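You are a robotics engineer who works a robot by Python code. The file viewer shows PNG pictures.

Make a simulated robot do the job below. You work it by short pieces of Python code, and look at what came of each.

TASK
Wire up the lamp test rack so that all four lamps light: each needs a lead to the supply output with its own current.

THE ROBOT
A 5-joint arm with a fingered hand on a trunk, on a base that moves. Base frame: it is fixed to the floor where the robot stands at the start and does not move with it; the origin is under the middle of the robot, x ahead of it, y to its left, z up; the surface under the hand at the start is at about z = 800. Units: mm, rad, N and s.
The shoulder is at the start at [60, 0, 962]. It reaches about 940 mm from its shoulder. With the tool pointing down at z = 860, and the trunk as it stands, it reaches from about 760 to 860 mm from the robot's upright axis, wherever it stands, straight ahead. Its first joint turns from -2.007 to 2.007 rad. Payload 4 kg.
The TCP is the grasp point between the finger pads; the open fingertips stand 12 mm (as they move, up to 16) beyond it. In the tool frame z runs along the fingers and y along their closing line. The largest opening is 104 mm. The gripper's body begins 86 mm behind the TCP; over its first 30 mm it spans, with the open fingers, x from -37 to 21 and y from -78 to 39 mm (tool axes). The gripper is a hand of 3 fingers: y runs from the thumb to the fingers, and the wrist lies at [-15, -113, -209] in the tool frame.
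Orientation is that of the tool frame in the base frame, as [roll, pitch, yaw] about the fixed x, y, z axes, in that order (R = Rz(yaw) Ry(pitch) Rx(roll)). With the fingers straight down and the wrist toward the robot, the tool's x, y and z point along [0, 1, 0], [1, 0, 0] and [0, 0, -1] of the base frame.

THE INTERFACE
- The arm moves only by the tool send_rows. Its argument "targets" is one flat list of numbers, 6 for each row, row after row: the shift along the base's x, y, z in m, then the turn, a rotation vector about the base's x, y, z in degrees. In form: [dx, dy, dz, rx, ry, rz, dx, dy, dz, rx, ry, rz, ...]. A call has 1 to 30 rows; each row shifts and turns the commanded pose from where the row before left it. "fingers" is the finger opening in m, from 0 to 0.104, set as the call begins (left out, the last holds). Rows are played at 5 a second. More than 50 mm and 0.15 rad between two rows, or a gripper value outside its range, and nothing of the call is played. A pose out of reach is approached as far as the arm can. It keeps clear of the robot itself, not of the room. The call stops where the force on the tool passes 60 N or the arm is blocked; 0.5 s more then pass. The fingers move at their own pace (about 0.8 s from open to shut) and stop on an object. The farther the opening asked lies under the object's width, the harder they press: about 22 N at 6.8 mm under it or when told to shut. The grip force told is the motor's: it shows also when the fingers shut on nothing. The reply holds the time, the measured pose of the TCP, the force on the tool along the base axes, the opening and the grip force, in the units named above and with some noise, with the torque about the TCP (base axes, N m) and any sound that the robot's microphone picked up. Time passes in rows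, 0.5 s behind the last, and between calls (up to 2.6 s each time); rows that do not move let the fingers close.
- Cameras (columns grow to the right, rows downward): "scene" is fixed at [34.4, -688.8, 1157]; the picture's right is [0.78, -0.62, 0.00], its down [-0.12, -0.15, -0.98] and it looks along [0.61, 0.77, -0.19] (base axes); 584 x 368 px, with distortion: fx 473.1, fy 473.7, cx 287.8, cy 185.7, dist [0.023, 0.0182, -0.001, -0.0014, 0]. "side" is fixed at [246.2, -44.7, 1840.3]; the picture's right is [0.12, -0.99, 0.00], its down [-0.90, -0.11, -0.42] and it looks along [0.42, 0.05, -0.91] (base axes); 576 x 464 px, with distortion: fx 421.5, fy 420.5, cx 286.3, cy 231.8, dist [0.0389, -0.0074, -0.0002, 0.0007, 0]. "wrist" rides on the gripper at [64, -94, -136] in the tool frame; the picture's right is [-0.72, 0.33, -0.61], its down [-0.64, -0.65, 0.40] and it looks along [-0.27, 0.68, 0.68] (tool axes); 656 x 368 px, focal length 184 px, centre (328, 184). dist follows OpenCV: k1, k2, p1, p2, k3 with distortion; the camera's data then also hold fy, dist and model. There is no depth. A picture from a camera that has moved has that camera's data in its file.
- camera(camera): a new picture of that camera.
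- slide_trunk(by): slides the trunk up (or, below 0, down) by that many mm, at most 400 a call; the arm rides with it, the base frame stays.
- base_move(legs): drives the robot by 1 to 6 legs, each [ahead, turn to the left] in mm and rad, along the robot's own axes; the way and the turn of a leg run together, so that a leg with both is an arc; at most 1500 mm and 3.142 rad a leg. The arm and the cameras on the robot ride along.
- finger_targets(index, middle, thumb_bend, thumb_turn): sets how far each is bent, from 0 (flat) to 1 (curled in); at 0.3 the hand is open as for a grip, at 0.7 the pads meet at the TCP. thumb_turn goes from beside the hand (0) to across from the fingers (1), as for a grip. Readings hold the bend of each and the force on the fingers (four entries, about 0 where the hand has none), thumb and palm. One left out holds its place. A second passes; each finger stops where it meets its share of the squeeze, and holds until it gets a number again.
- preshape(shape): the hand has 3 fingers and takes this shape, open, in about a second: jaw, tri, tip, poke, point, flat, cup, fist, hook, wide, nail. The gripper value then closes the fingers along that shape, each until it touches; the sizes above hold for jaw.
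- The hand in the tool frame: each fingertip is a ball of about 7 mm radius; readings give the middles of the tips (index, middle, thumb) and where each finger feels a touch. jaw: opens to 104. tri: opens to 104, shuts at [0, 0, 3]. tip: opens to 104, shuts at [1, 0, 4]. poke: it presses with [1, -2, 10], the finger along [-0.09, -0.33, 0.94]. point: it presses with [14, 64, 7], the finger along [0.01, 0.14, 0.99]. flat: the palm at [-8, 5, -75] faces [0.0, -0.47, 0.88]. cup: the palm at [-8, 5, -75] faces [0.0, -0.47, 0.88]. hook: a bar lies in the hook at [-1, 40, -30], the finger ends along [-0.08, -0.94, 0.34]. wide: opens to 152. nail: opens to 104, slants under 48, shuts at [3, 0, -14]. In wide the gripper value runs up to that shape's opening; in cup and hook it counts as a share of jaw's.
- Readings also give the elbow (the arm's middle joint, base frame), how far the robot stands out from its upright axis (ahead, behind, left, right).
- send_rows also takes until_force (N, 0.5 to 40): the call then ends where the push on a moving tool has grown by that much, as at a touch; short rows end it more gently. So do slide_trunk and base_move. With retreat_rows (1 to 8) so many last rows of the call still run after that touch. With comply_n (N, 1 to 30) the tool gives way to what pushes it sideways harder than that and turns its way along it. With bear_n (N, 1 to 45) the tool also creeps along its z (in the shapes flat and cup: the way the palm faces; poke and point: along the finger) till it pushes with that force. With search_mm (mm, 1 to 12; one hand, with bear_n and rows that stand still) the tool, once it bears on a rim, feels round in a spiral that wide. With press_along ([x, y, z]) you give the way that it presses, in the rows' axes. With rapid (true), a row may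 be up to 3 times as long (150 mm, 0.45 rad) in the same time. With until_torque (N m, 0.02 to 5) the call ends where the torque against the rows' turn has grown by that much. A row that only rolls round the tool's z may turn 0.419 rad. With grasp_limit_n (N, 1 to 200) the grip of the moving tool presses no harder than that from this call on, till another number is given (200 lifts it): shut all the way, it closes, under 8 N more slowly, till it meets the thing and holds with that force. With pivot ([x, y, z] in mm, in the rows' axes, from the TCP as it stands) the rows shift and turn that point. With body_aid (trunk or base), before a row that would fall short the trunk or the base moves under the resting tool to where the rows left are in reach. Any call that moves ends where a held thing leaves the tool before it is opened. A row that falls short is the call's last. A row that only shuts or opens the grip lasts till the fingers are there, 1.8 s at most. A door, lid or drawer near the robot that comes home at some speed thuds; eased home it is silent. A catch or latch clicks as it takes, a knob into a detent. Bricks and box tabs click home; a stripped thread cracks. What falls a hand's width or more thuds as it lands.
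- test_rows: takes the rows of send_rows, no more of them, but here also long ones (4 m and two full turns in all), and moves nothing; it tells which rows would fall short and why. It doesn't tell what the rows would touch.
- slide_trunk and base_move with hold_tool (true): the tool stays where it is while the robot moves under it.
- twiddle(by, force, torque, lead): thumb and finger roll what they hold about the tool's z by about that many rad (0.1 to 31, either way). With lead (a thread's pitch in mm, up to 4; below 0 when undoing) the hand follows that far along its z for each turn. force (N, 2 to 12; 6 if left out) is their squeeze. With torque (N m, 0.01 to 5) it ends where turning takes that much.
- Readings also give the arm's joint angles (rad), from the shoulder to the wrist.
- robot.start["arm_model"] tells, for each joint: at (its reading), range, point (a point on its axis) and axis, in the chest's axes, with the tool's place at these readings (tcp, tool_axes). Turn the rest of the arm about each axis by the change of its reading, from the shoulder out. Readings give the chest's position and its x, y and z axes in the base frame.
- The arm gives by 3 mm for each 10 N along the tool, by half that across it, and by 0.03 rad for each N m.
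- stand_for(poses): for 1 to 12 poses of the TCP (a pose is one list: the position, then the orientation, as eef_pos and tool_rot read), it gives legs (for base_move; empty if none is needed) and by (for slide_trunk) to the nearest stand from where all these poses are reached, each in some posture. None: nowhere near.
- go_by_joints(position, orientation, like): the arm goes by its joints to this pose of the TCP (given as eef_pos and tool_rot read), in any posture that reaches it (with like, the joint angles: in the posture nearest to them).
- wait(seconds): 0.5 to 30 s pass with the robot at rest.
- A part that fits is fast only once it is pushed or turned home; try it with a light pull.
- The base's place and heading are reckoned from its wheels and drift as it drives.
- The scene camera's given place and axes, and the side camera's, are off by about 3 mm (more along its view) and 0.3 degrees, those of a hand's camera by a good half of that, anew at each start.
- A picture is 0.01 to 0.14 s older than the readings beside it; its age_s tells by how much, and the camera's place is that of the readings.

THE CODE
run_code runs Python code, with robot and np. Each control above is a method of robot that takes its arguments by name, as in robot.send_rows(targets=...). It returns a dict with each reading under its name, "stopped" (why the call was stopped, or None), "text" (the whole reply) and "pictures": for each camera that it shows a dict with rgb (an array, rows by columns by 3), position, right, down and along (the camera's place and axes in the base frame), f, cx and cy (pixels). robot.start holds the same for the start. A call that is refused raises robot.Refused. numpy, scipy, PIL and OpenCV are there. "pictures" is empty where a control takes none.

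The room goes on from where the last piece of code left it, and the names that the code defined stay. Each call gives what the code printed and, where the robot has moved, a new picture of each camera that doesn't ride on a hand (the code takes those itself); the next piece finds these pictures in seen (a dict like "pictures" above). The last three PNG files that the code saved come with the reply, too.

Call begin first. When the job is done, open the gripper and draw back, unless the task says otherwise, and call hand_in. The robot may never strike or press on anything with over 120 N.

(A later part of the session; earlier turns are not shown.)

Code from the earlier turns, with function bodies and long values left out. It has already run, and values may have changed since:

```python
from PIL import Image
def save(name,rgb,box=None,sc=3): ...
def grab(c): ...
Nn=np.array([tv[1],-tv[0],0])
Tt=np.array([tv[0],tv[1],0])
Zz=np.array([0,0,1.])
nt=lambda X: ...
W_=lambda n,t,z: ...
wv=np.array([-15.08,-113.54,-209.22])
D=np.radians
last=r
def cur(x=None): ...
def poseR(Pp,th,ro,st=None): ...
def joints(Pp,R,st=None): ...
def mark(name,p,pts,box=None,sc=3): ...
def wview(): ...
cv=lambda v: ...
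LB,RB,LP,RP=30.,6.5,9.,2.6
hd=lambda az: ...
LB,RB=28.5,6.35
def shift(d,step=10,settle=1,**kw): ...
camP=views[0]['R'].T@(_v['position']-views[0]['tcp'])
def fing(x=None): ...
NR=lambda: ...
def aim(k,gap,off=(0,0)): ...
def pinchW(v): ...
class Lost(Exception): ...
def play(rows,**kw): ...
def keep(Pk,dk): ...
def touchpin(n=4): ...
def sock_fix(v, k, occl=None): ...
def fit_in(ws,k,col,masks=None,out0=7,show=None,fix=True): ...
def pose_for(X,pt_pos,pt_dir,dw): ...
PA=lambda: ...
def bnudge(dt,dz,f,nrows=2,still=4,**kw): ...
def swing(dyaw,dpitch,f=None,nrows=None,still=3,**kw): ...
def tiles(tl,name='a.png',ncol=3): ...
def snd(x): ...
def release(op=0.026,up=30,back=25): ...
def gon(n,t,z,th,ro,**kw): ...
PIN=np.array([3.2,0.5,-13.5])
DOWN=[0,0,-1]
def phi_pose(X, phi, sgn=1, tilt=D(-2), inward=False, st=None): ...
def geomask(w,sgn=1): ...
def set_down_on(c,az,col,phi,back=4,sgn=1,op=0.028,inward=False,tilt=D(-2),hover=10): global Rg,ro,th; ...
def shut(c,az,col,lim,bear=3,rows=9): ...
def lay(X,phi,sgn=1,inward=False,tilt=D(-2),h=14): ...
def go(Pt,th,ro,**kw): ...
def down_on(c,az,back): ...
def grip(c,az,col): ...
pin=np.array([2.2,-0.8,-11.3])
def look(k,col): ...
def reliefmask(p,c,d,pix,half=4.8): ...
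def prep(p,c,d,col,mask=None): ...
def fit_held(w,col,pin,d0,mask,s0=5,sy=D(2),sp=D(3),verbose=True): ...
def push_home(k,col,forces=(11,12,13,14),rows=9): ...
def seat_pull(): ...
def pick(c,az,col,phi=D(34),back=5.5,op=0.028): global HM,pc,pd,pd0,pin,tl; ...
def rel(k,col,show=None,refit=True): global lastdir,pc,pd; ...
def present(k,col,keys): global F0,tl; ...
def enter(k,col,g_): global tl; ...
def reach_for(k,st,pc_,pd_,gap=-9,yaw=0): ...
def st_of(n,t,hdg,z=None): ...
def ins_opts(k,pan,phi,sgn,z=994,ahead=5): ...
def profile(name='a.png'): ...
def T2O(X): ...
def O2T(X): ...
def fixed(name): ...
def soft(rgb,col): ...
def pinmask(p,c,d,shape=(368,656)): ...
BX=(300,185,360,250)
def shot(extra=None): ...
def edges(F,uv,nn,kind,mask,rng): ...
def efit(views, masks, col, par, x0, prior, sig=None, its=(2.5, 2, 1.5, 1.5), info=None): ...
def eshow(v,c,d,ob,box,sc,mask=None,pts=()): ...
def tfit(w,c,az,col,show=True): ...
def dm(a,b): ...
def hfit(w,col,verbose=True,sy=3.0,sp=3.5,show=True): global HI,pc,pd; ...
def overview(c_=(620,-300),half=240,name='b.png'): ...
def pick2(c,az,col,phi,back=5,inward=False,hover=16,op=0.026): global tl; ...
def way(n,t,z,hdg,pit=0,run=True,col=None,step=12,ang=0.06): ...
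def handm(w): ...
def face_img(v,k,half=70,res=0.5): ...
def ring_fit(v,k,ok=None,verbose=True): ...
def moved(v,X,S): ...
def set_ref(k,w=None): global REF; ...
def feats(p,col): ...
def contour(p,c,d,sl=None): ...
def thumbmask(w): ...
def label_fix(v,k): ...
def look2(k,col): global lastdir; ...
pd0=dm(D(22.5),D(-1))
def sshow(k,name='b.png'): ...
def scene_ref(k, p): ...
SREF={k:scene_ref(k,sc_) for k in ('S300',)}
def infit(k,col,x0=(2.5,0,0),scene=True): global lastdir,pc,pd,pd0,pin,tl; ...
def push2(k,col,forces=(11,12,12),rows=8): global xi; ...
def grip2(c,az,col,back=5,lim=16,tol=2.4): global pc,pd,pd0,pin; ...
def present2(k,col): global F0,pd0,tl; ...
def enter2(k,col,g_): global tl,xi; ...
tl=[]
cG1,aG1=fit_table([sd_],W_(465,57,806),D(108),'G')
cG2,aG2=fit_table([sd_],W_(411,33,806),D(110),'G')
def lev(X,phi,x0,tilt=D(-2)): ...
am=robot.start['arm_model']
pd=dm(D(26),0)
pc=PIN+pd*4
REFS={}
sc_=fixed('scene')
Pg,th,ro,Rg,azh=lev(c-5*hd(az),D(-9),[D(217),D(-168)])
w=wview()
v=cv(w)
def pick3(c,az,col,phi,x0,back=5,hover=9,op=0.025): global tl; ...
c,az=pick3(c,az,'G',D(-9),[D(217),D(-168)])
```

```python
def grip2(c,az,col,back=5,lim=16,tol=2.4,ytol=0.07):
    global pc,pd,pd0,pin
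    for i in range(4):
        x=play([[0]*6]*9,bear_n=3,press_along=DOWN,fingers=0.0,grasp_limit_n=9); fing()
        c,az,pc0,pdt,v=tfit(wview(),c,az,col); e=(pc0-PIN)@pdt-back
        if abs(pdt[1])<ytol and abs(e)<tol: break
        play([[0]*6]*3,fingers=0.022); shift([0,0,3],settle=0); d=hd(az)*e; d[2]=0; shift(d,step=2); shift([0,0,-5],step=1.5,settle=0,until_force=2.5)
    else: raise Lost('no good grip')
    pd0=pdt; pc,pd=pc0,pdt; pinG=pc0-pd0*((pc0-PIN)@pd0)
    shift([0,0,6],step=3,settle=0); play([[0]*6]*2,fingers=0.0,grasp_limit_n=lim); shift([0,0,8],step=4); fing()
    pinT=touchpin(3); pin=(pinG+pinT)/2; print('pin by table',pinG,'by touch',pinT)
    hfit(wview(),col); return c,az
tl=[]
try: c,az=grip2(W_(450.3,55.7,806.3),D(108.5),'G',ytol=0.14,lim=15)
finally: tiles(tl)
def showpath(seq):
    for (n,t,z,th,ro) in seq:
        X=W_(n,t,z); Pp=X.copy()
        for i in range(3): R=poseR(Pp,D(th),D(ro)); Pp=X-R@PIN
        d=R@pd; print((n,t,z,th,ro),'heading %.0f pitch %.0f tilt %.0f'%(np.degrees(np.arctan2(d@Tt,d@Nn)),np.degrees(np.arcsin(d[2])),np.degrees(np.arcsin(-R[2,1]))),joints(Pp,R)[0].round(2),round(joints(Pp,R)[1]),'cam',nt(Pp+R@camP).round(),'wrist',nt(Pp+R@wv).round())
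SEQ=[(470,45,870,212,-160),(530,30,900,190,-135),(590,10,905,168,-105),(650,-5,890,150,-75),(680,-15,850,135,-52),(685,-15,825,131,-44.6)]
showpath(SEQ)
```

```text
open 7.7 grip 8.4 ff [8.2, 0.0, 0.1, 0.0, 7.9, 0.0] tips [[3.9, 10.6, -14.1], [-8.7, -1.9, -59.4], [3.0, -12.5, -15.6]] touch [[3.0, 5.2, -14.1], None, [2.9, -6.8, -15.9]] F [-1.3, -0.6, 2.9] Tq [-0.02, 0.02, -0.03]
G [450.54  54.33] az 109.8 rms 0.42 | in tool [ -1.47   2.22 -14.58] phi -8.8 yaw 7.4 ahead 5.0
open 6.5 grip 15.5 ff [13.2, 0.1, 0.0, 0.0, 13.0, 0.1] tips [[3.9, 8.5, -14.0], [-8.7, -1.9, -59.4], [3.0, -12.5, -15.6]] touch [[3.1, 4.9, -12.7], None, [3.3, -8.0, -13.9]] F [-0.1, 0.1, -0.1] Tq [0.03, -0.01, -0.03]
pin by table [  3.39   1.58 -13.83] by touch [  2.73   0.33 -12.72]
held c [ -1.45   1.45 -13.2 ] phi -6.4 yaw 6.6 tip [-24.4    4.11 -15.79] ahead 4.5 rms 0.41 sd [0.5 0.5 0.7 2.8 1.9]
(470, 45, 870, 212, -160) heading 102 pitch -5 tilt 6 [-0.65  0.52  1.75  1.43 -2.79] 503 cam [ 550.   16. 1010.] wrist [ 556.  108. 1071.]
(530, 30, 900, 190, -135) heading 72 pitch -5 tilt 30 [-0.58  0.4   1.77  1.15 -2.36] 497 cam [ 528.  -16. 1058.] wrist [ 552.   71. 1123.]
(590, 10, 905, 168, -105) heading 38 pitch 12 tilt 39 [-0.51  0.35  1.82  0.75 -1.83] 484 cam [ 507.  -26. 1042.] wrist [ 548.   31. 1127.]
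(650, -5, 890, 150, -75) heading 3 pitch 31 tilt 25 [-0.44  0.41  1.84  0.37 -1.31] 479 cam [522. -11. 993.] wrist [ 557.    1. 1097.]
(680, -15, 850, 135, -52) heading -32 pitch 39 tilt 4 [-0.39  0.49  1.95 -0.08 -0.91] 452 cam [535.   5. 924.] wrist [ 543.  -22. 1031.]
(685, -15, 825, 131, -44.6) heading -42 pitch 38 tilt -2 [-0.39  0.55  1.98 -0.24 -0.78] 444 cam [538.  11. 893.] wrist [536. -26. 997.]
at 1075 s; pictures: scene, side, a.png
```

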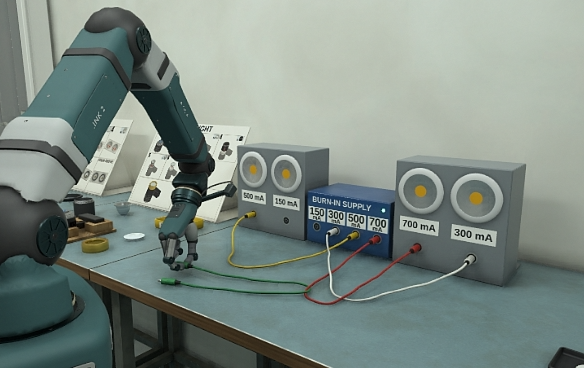

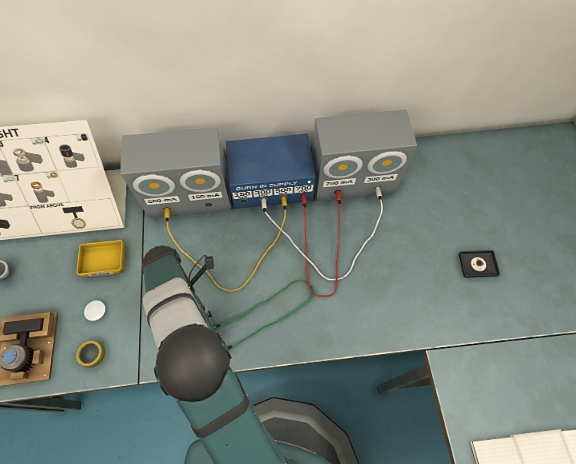

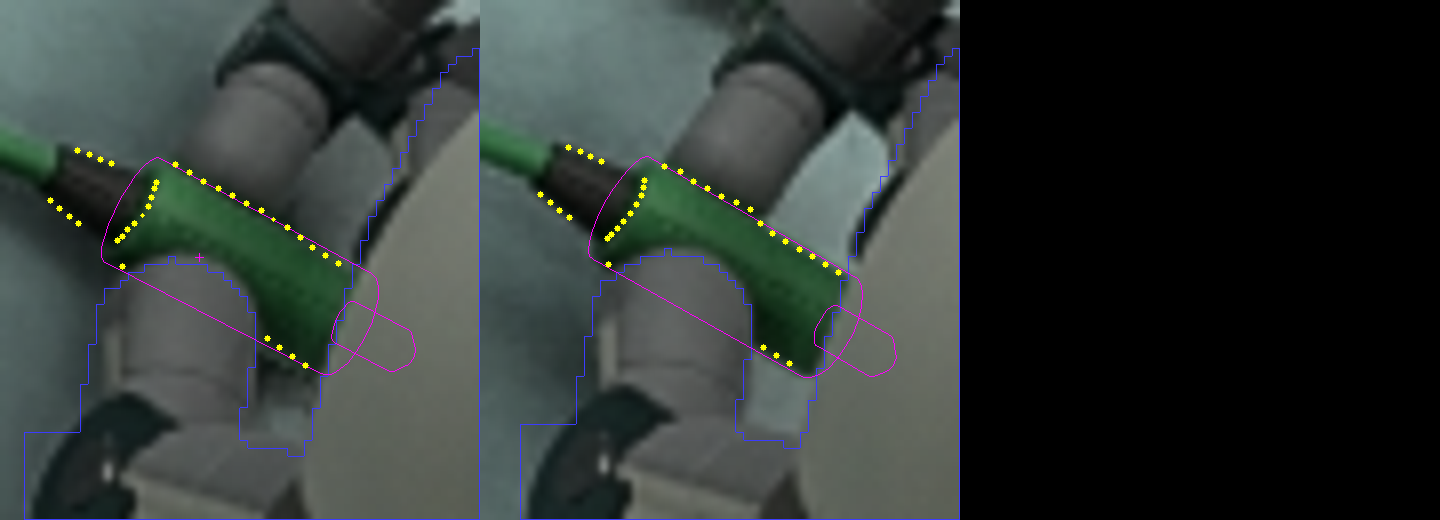

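```python
def wayj(n,t,z,th,ro,col):
    X=W_(n,t,z); Pp=X.copy()
    for i in range(3): R=poseR(Pp,D(th),D(ro)); Pp=X-R@PIN
    t0_=pc+pd*(LB/2+LP); go(Pp,D(th),D(ro),step=12,ang=0.07,settle=2)
    print('  ',last['opening'],last['finger forces'],last['fingertips'][0],last['fingertips'][2]); hfit(wview(),col,sp=6)
    if np.linalg.norm(pc+pd*(LB/2+LP)-t0_)>4.5: raise Lost('plug shifted')
tl=[]
try:
    for p_ in SEQ[:5]: wayj(*p_,'G')
finally: tiles(tl); overview((580,-80),260)
save('c.png',grab('scene')['rgb'],(200,170,400,310),6)
```

```text
go err [ 2.12 -0.35 -1.09] [ 0.11 -0.08] F [-1.9, -0.6, -0.3]
   6.5 [13.1, 0.0, 0.1, 0.1, 13.0, 0.0] [3.9, 8.5, -14.0] [3.0, -12.5, -15.6]
held c [ -1.45   1.47 -12.94] phi -6.0 yaw 6.8 tip [-24.41   4.21 -15.36] ahead 4.5 rms 0.44 sd [0.5 0.5 0.7 3.4 2.2]
go err [ 0.72 -1.11 -0.24] [-0.12  0.18] F [-2.1, 0.4, -0.6]
   6.4 [13.2, 0.0, 0.1, 0.0, 13.0, 0.0] [3.9, 8.5, -14.0] [3.0, -12.5, -15.6]
held c [ -1.22   1.5  -12.53] phi -3.6 yaw 8.2 tip [-24.18   4.83 -13.97] ahead 4.3 rms 0.33 sd [0.5 0.5 0.7 2.1 1.3]
go err [-0.34  2.1  -1.45] [ 0.05 -0.42] F [0.6, -0.4, -0.6]
   6.4 [13.4, 0.1, 0.0, 0.0, 13.0, 0.0] [3.9, 8.5, -14.0] [3.0, -12.5, -15.6]
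held c [ -1.3    1.48 -12.29] phi -1.9 yaw 8.9 tip [-24.26   5.08 -13.06] ahead 4.4 rms 0.30 sd [0.5 0.6 0.7 1.8 1.1]
go err [-0.44 -2.57  2.13] [0.17 0.17] F [0.3, 0.8, -0.3]
   6.4 [13.4, 0.0, 0.0, 0.0, 13.1, 0.1] [3.9, 8.5, -14.0] [3.0, -12.5, -15.6]
held c [ -1.53   1.23 -12.79] phi -3.5 yaw 8.0 tip [-24.51   4.49 -14.18] ahead 4.5 rms 0.23 sd [0.5 0.5 0.7 2.4 1.5]
go err [1.25 0.59 0.24] [0.1  0.09] F [0.2, 0.5, -0.9]
   5.7 [13.8, 0.0, 0.0, 0.0, 13.6, 0.0] [3.9, 8.5, -13.9] [4.9, -13.0, -15.2]
held c [ -0.47   0.64 -11.92] phi -2.9 yaw 2.2 tip [-23.67   1.53 -13.08] ahead 3.4 rms 0.37 sd [0.5 0.6 0.8 1.7 1.2]
at 1090 s; pictures: scene, side, a.png, b.png, c.png
```

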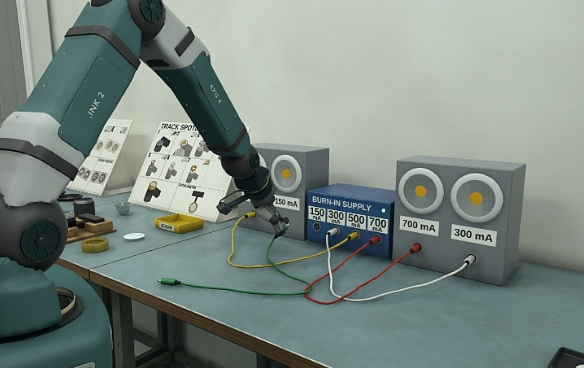

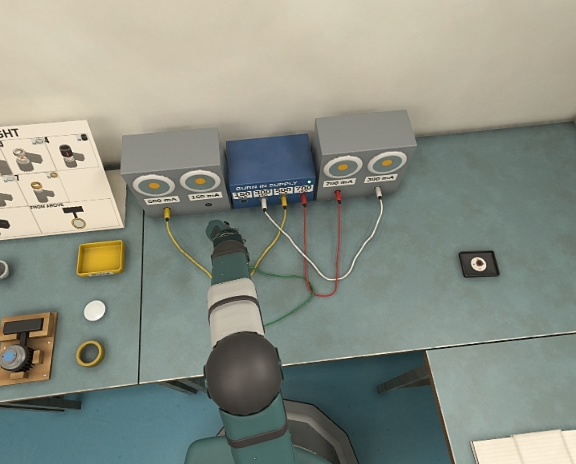

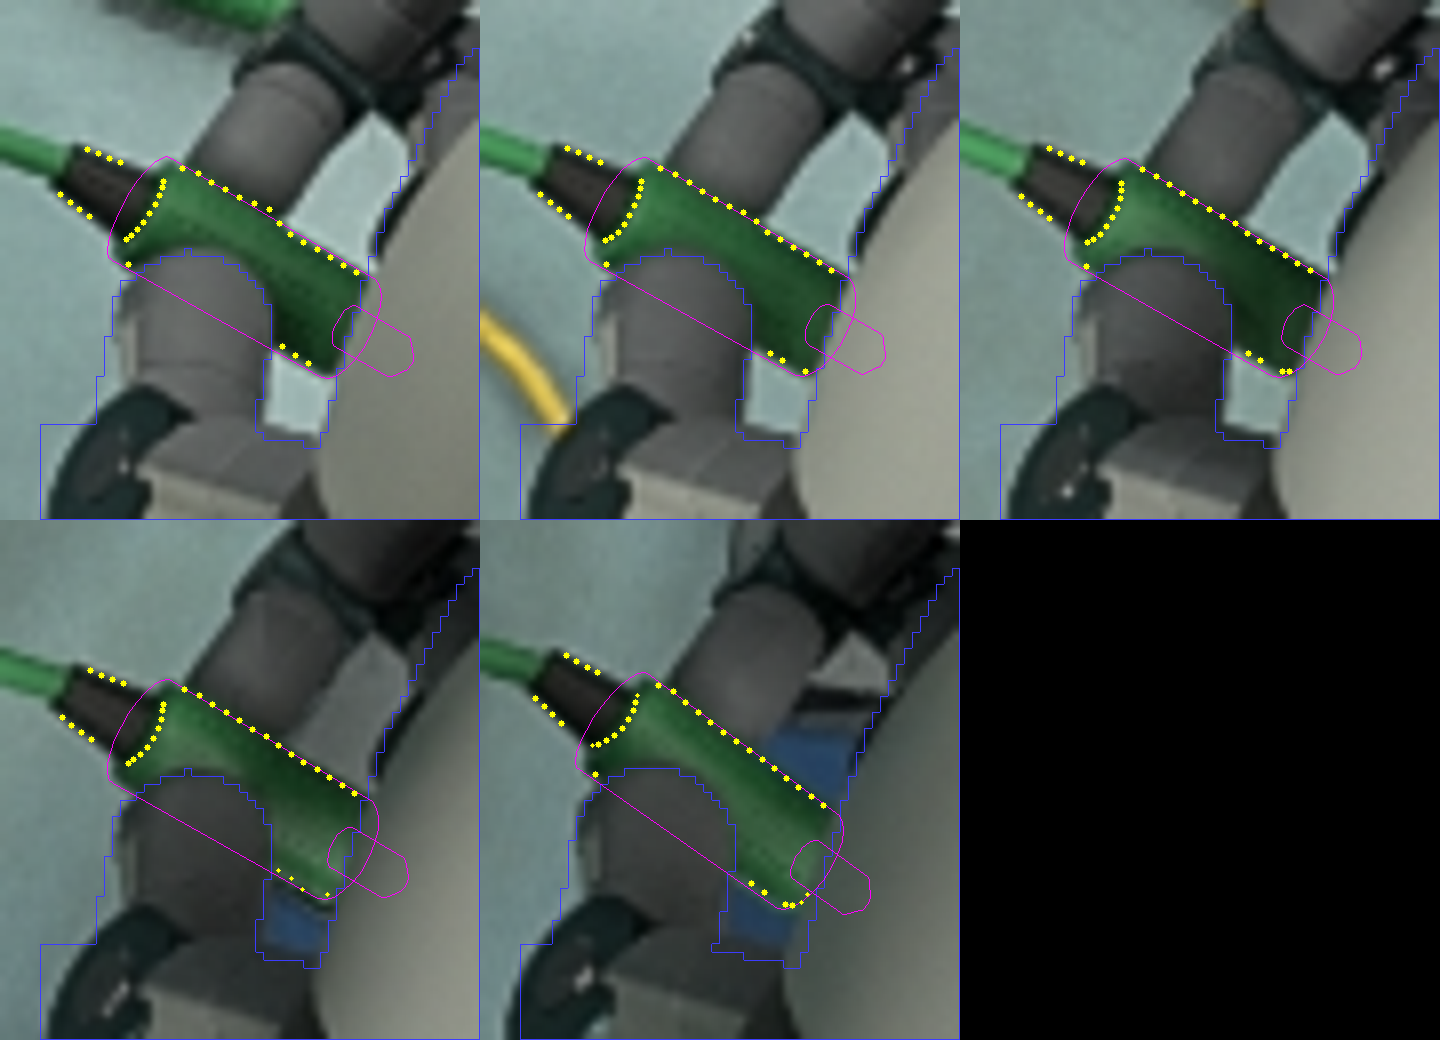

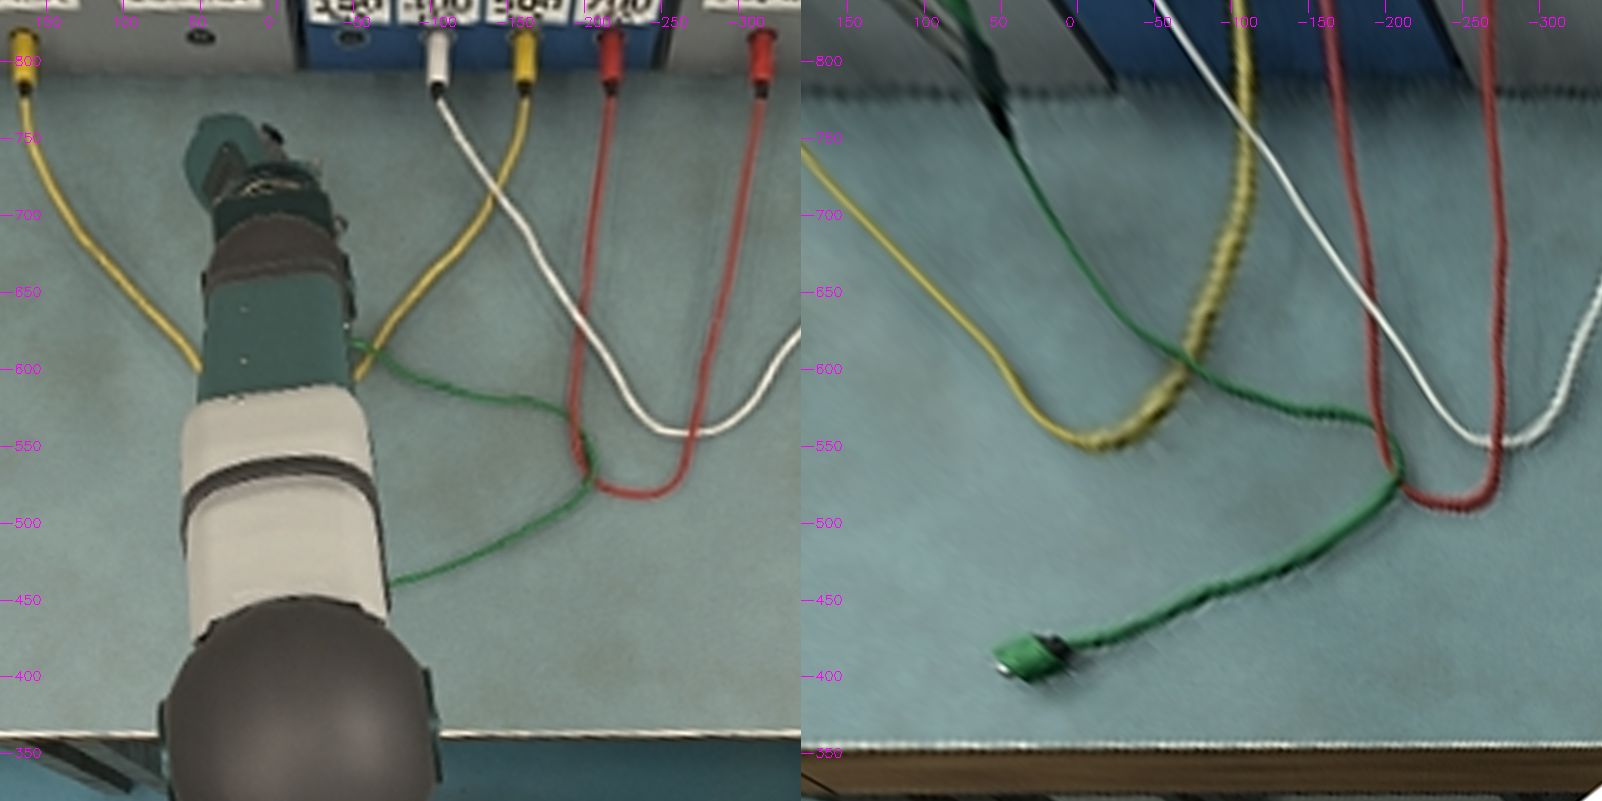

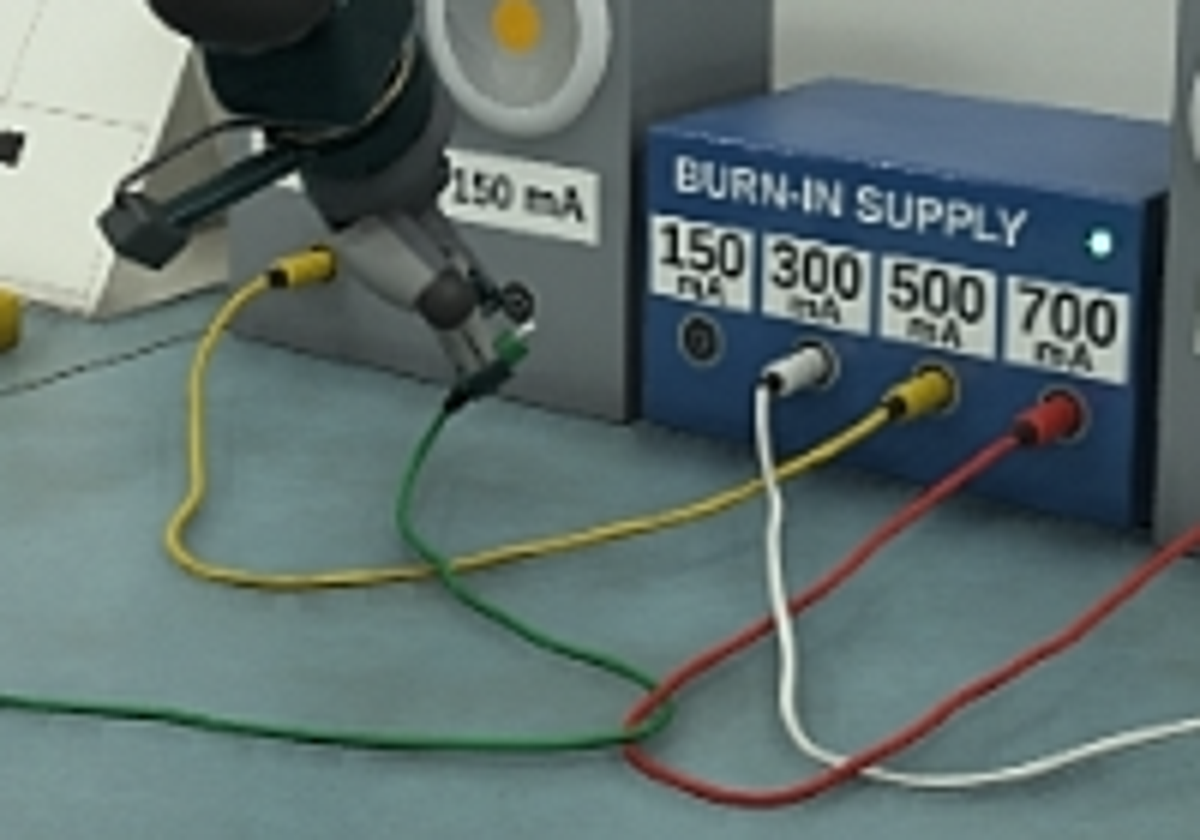

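```python
tl=[]
def level_on_table(n,t,col,phi=D(32)):
    global c,az,pd0,pc,pd
    Pg,th,ro,R,azh=phi_pose(W_(n,t,806.3),phi,-1); go(Pg+[0,0,19],th,ro,step=8,ang=0.05,settle=2)
    play([[0]*6]*3,fingers=0.0,grasp_limit_n=7); fing(); hfit(wview(),col,sp=8)
    for i in range(6):
        x=shift(hd(azh)*0.9+[0,0,-4.0],step=1.3,settle=1,until_force=3.0); z=(cur()[0]+cur()[1]@PIN)[2]
        print('z %.1f'%z,last['opening'],last['finger forces'],last['contact_force'],last.get('touch'))
        w=wview(); tl.append(mark(None,w,[],BX,8))
        if z<808.5: break
    az=azh; c=cur()[0]+cur()[1]@PIN+hd(az)*4; c[2]=806.3
try: level_on_table(686,-15,'G')
finally: tiles(tl,ncol=4)
save('c.png',grab('scene')['rgb'],(240,205,320,265),12)
```

```text
go err [-2.81  1.79 -0.14] [ 0.05 -0.13] F [0.1, 0.3, -0.3]
open 5.7 grip 7.9 ff [6.8, 0.1, 0.0, 0.1, 6.5, 0.0] tips [[3.9, 8.5, -13.9], [-8.7, -1.9, -59.4], [3.2, -12.8, -15.3]] touch [[3.3, 4.3, -11.8], None, [4.1, -8.0, -11.9]] F [0.5, 0.3, 0.8] Tq [-0.04, 0.01, -0.02]
held c [ -0.87   0.1  -11.05] phi 1.1 yaw 6.3 tip [-23.97   2.65 -10.61] ahead 3.9 rms 0.29 sd [0.8 0.9 1.2 1.7 1. ]
z 819.7 5.7 [5.7, 0.0, 0.1, 0.1, 5.7, 0.1] [-0.2, -0.6, 1.5] [[2.7, 3.8, -12.1], None, [3.5, -8.7, -13.0]]
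z 816.5 5.8 [6.3, 0.0, 0.0, 0.0, 6.2, 0.0] [-0.4, 0.6, 0.8] [[3.4, 3.1, -12.5], None, [3.7, -8.5, -11.5]]
z 812.3 5.9 [6.6, 0.1, 0.0, 0.1, 7.1, 0.0] [0.6, 0.1, 1.4] [[3.0, 4.3, -11.6], None, [3.1, -8.4, -12.5]]
STOP stopped in row 4: the force on the tool changed by as much as was asked; the commanded pos
z 812.1 5.9 [6.9, 0.1, 0.1, 0.1, 7.2, 0.0] [0.2, 0.0, 1.3] [[2.7, 4.3, -10.7], None, [3.6, -8.1, -12.2]]
STOP stopped in row 5: the force on the tool changed by as much as was asked; the commanded pos
z 812.1 6.4 [6.7, 0.0, 0.1, 0.0, 7.4, 0.0] [-0.5, -1.0, 2.4] [[3.5, 5.1, -11.5], None, [2.3, -7.6, -12.3]]
STOP stopped in row 5: the force on the tool changed by as much as was asked; the commanded pos
z 811.7 6.4 [6.9, 0.0, 0.1, 0.1, 7.7, 0.0] [0.9, -0.8, 3.0] [[2.8, 4.8, -11.7], None, [3.1, -8.0, -11.8]]
at 1101 s; pictures: scene, side, a.png, c.png
```

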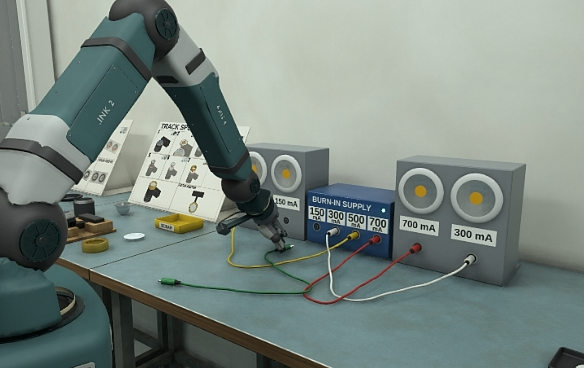

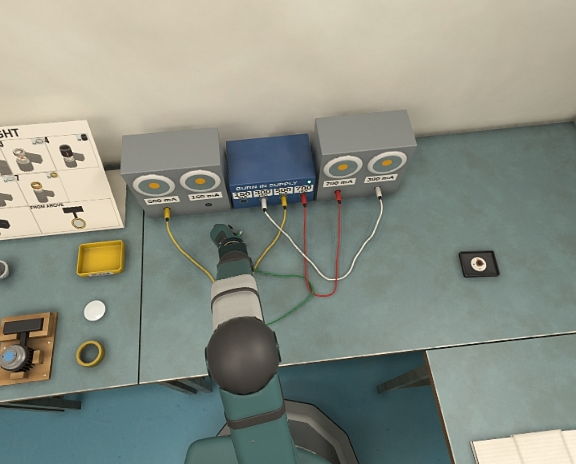

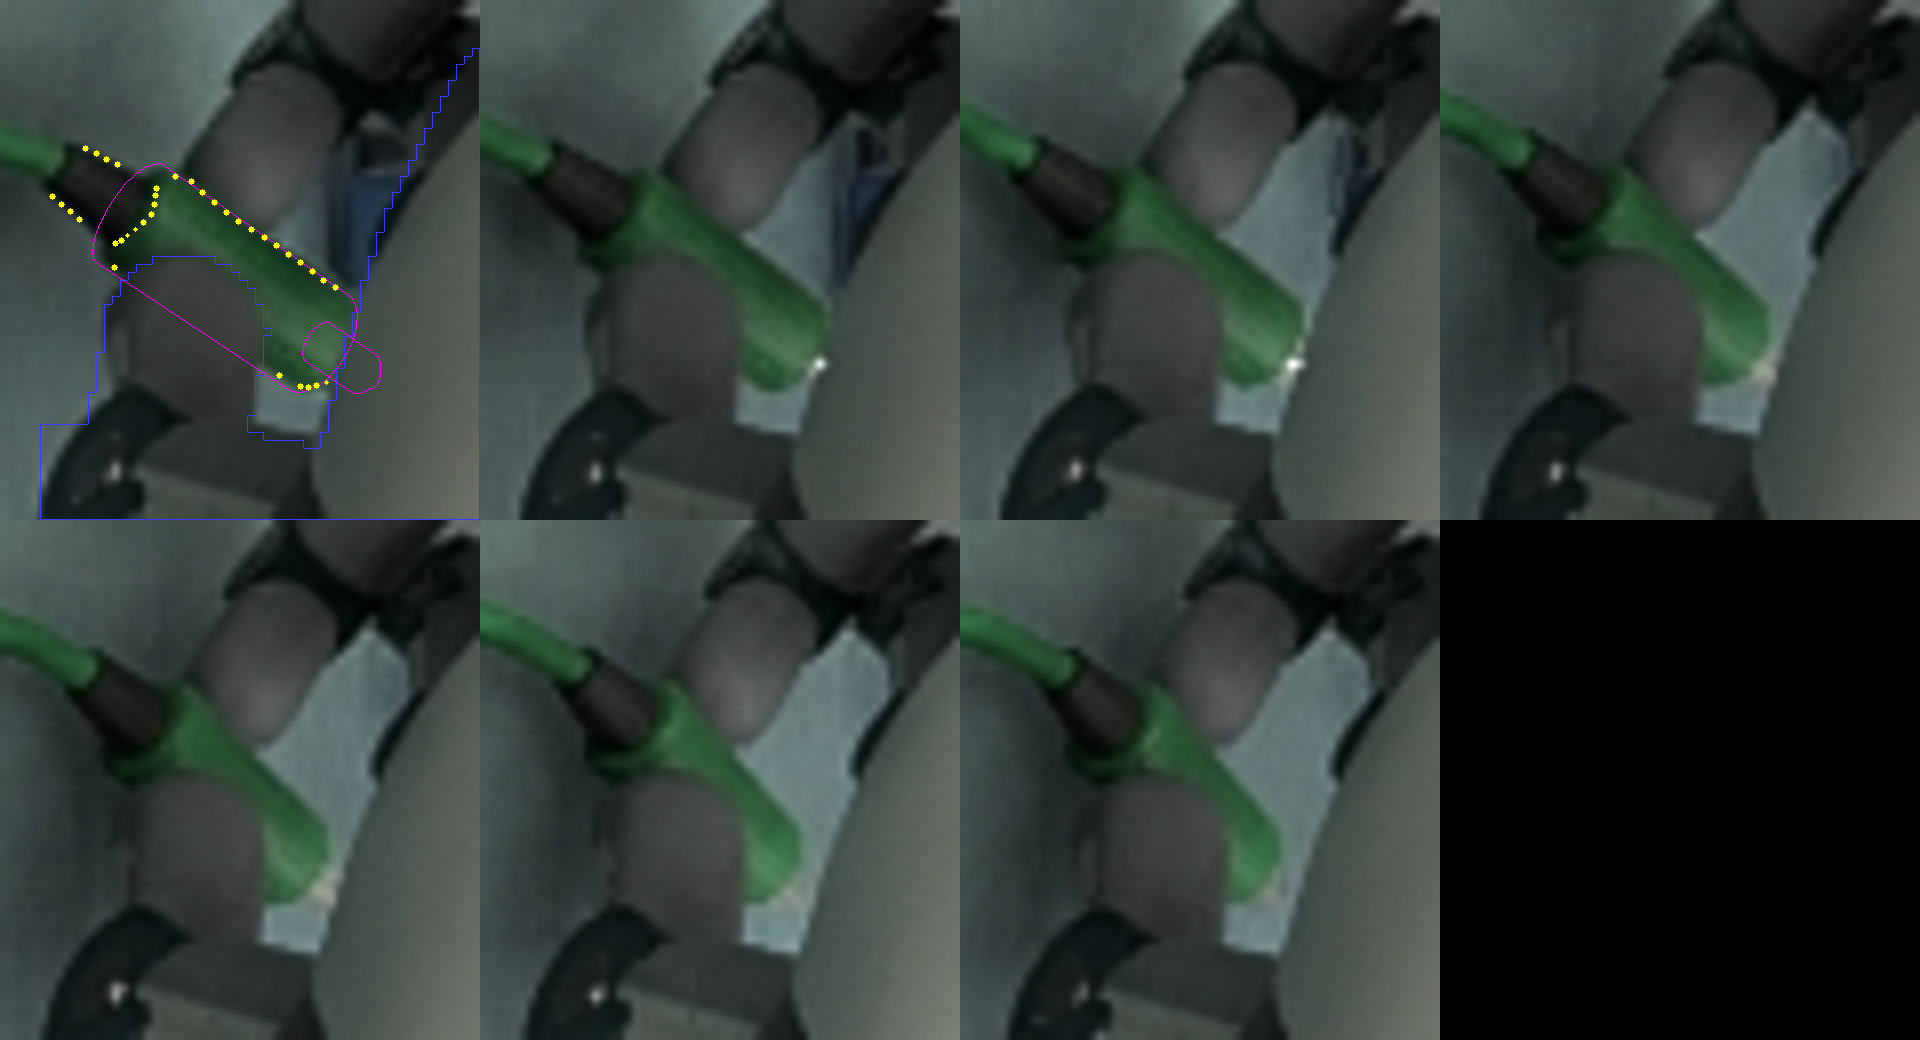

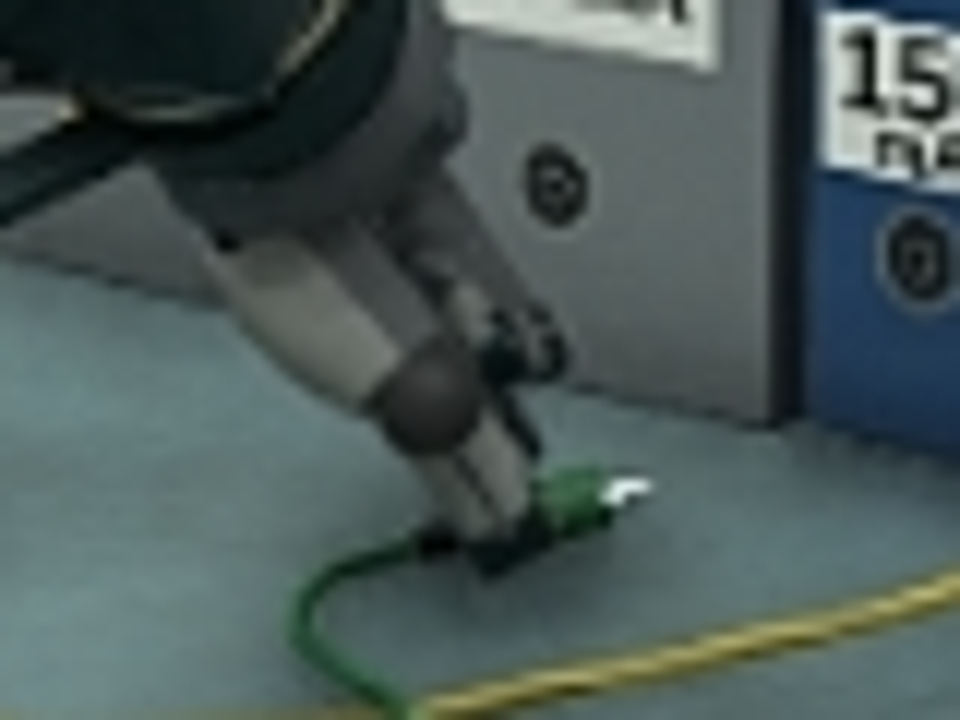

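```python
tl=[]
try:
    play([[0]*6]*4,fingers=0.015,grasp_limit_n=200); fing(); tl.append(mark(None,wview(),[],BX,8))
    shift([0,0,-6],step=1.2,settle=0,until_force=2.5); fing(); print('pinch z %.1f'%(cur()[0]+cur()[1]@PIN)[2])
    w=wview(); v=cv(w); c=pinchW(v)+hd(az)*4; c,az_,_,_,v=tfit(w,c,az,'G')
finally: tiles(tl)
save('c.png',grab('scene')['rgb'],(240,205,320,265),12)
```

```text
open 15.2 grip 0.1 ff [0.0, 0.0, 0.1, 0.0, 0.3, 0.1] tips [[3.9, 14.6, -13.4], [-9.0, -3.0, -55.0], [3.7, -15.3, -15.5]] touch None F [0.5, 0.2, -0.5] Tq [0.0, 0.01, -0.02]
STOP stopped in row 5: the force on the tool changed by as much as was asked; the commanded pos
open 14.9 grip 0.0 ff [0.5, 0.1, 0.0, 0.1, 1.1, 0.0] tips [[3.3, 15.0, -13.2], [-9.0, -3.0, -55.0], [3.7, -15.3, -15.5]] touch [[-2.0, 9.0, -7.5], None, [7.7, -10.3, -10.1]] F [0.2, -0.5, 0.8] Tq [0.02, 0.02, 0.02]
pinch z 807.9
G [695.31 -18.68] az -24.7 rms 0.51 | in tool [-2.18  4.77 -8.2 ] phi 32.7 yaw 24.5 ahead 8.5
at 1104 s; pictures: scene, side, a.png, c.png
```

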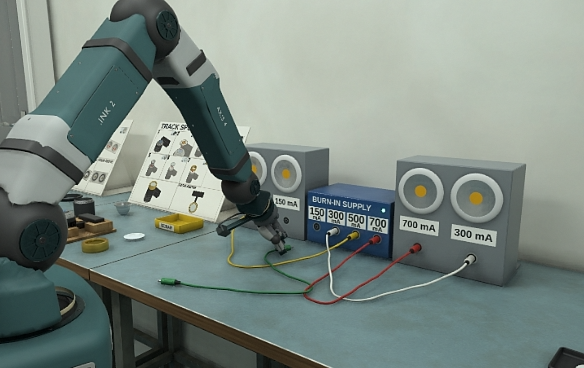

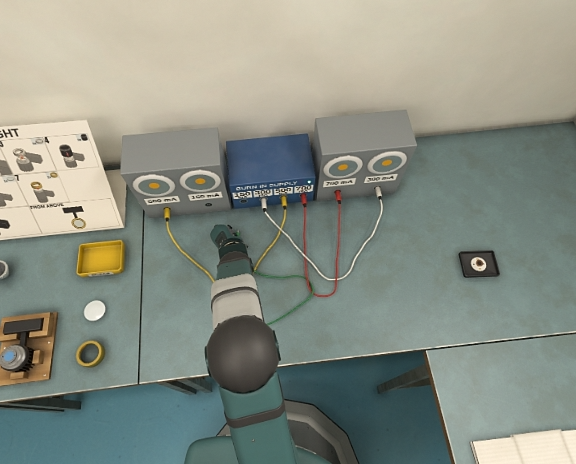

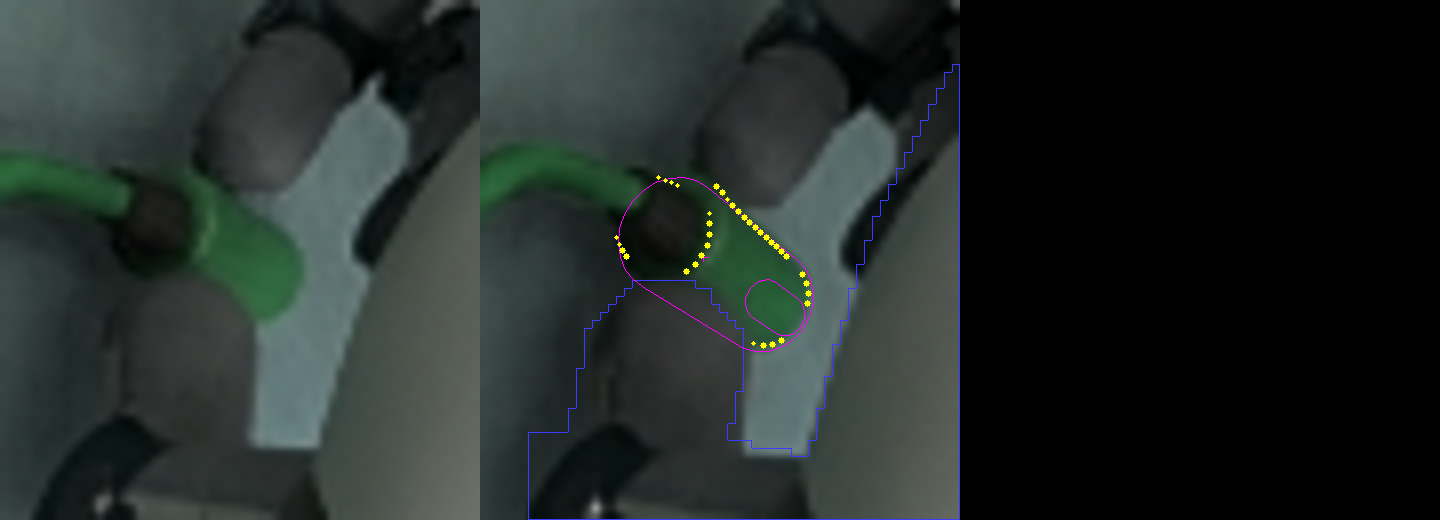

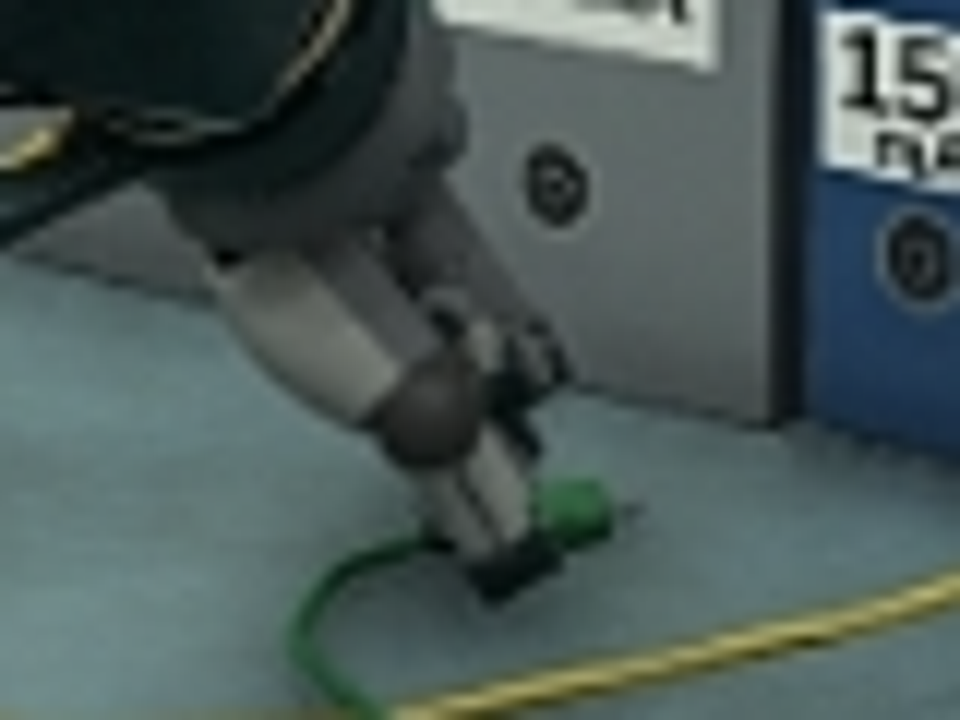

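```python
tl=[]
try:
    shift([0,0,2],settle=0); shift(hd(az_)*3.5,step=2); shift([0,0,-4],step=1.2,settle=0,until_force=2.5); fing()
    x=play([[0]*6]*9,bear_n=3,press_along=DOWN,fingers=0.0,grasp_limit_n=9); fing()
    w=wview(); v=cv(w); c=pinchW(v)+hd(az)*5; c,az2,pc0,pdt,v=tfit(w,c,az+D(6),'G')
finally: tiles(tl)
```

```text
STOP stopped in row 4: the force on the tool changed by as much as was asked; the commanded pos
open 15.2 grip 0.0 ff [0.3, 0.0, 0.1, 0.1, 1.4, 0.1] tips [[2.5, 14.8, -13.9], [-9.0, -3.0, -55.0], [2.3, -14.6, -15.2]] touch [None, None, [8.4, -10.5, -10.1]] F [-0.3, -0.6, 1.3] Tq [-0.01, 0.0, 0.03]
open 10.4 grip 9.0 ff [9.0, 0.1, 0.0, 0.1, 7.2, 0.1] tips [[3.0, 11.9, -13.8], [-8.1, -1.7, -58.3], [2.7, -12.5, -16.4]] touch [[2.8, 7.1, -9.0], None, [1.5, -6.0, -14.6]] F [0.4, -0.4, 2.8] Tq [0.02, 0.0, -0.01]
G [696.18 -21.73] az -46.3 rms 0.36 | in tool [-3.2   2.06 -9.32] phi 32.0 yaw 3.1 ahead 7.7
at 1110 s; pictures: scene, side, a.png
```

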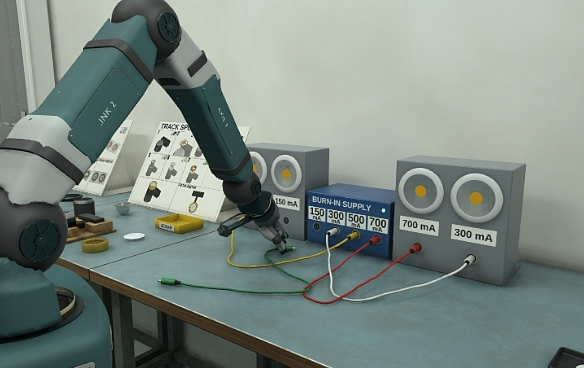

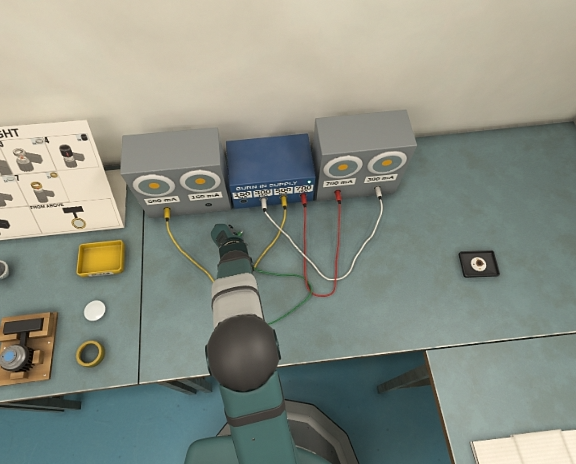

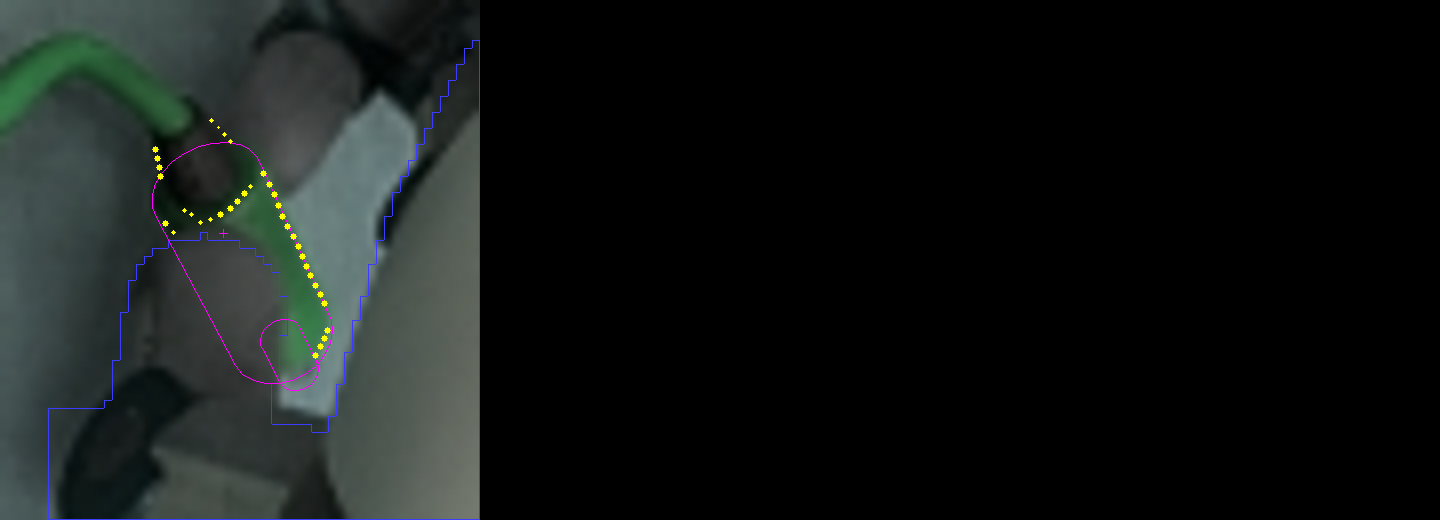

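```python
_contour=contour
def contour(p,c,d,sl=None):
    uv,nn,kind=_contour(p,c,d,sl); kind=kind.copy(); kind[-9:]='r'; return uv,nn,kind
def feats(p,col):
    a=p['rgb'].astype(np.float32); L=np.log(a.mean(2)+20); rb=np.clip(((a[...,0]-a[...,2])/(a.sum(2)+30)+0.03)/0.055,0,1)
    if col=='W':
        fb=[L/0.5,soft(a,'Wc')*0.6,rb*0.7]; return dict(b=fb,s=[-L/0.6],f=fb,r=[-L/0.6])
    m=(a[...,1]-(a[...,0]+a[...,2])/2)/(a.sum(2)+30); fb=[np.clip((m-0.02)/0.15,0,1)*1.3]
    return dict(b=fb,s=[-L/0.6],f=fb,r=[-np.clip(m/0.16,0,1)*1.3])
tl=[]
try:
    c,az2,pc0,pdt,v=tfit(w,c,az2,'G'); e=(pc0-PIN)@pdt-4.5
    if e>1.5:
        play([[0]*6]*3,fingers=0.0145); shift([0,0,2],settle=0); shift(hd(az2)*e,step=2); shift([0,0,-4],step=1.2,settle=0,until_force=2.5)
    c,az=grip2(c,az2,'G',ytol=0.1,lim=15,tol=2.4)
finally: tiles(tl)
```

```text
G [695.04 -20.24] az -47.2 rms 0.31 | in tool [ -1.61   2.16 -10.31] phi 32.0 yaw 2.2 ahead 5.8
open 10.4 grip 9.3 ff [9.0, 0.1, 0.0, 0.1, 7.0, 0.0] tips [[3.0, 11.9, -13.8], [-8.1, -1.7, -58.3], [2.7, -12.5, -16.4]] touch [[2.3, 7.9, -9.6], None, [1.8, -5.6, -13.9]] F [1.6, -0.2, 2.9] Tq [0.02, 0.03, 0.0]
G [695.09 -20.19] az -47.1 rms 0.31 | in tool [ -1.63   2.19 -10.3 ] phi 32.0 yaw 2.2 ahead 5.9
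open 9.0 grip 6.5 ff [4.3, 0.0, 0.1, 0.0, 4.4, 0.0] tips [[4.1, 11.4, -13.7], [-7.3, -2.3, -57.8], [2.8, -11.3, -15.3]] touch [[3.5, 5.7, -11.9], None, [3.4, -6.1, -14.4]] F [0.3, -0.7, -0.1] Tq [0.01, 0.01, 0.0]
pin by table [  3.33   1.96 -13.4 ] by touch [  3.73   2.13 -12.1 ]
held c [-1.01  1.83 -8.99] phi 25.4 yaw 2.3 tip [-22.     2.78   0.97] ahead 5.7 rms 0.32 sd [0.5 0.7 0.9 0.8 1. ]
at 1116 s; pictures: scene, side, a.png
```

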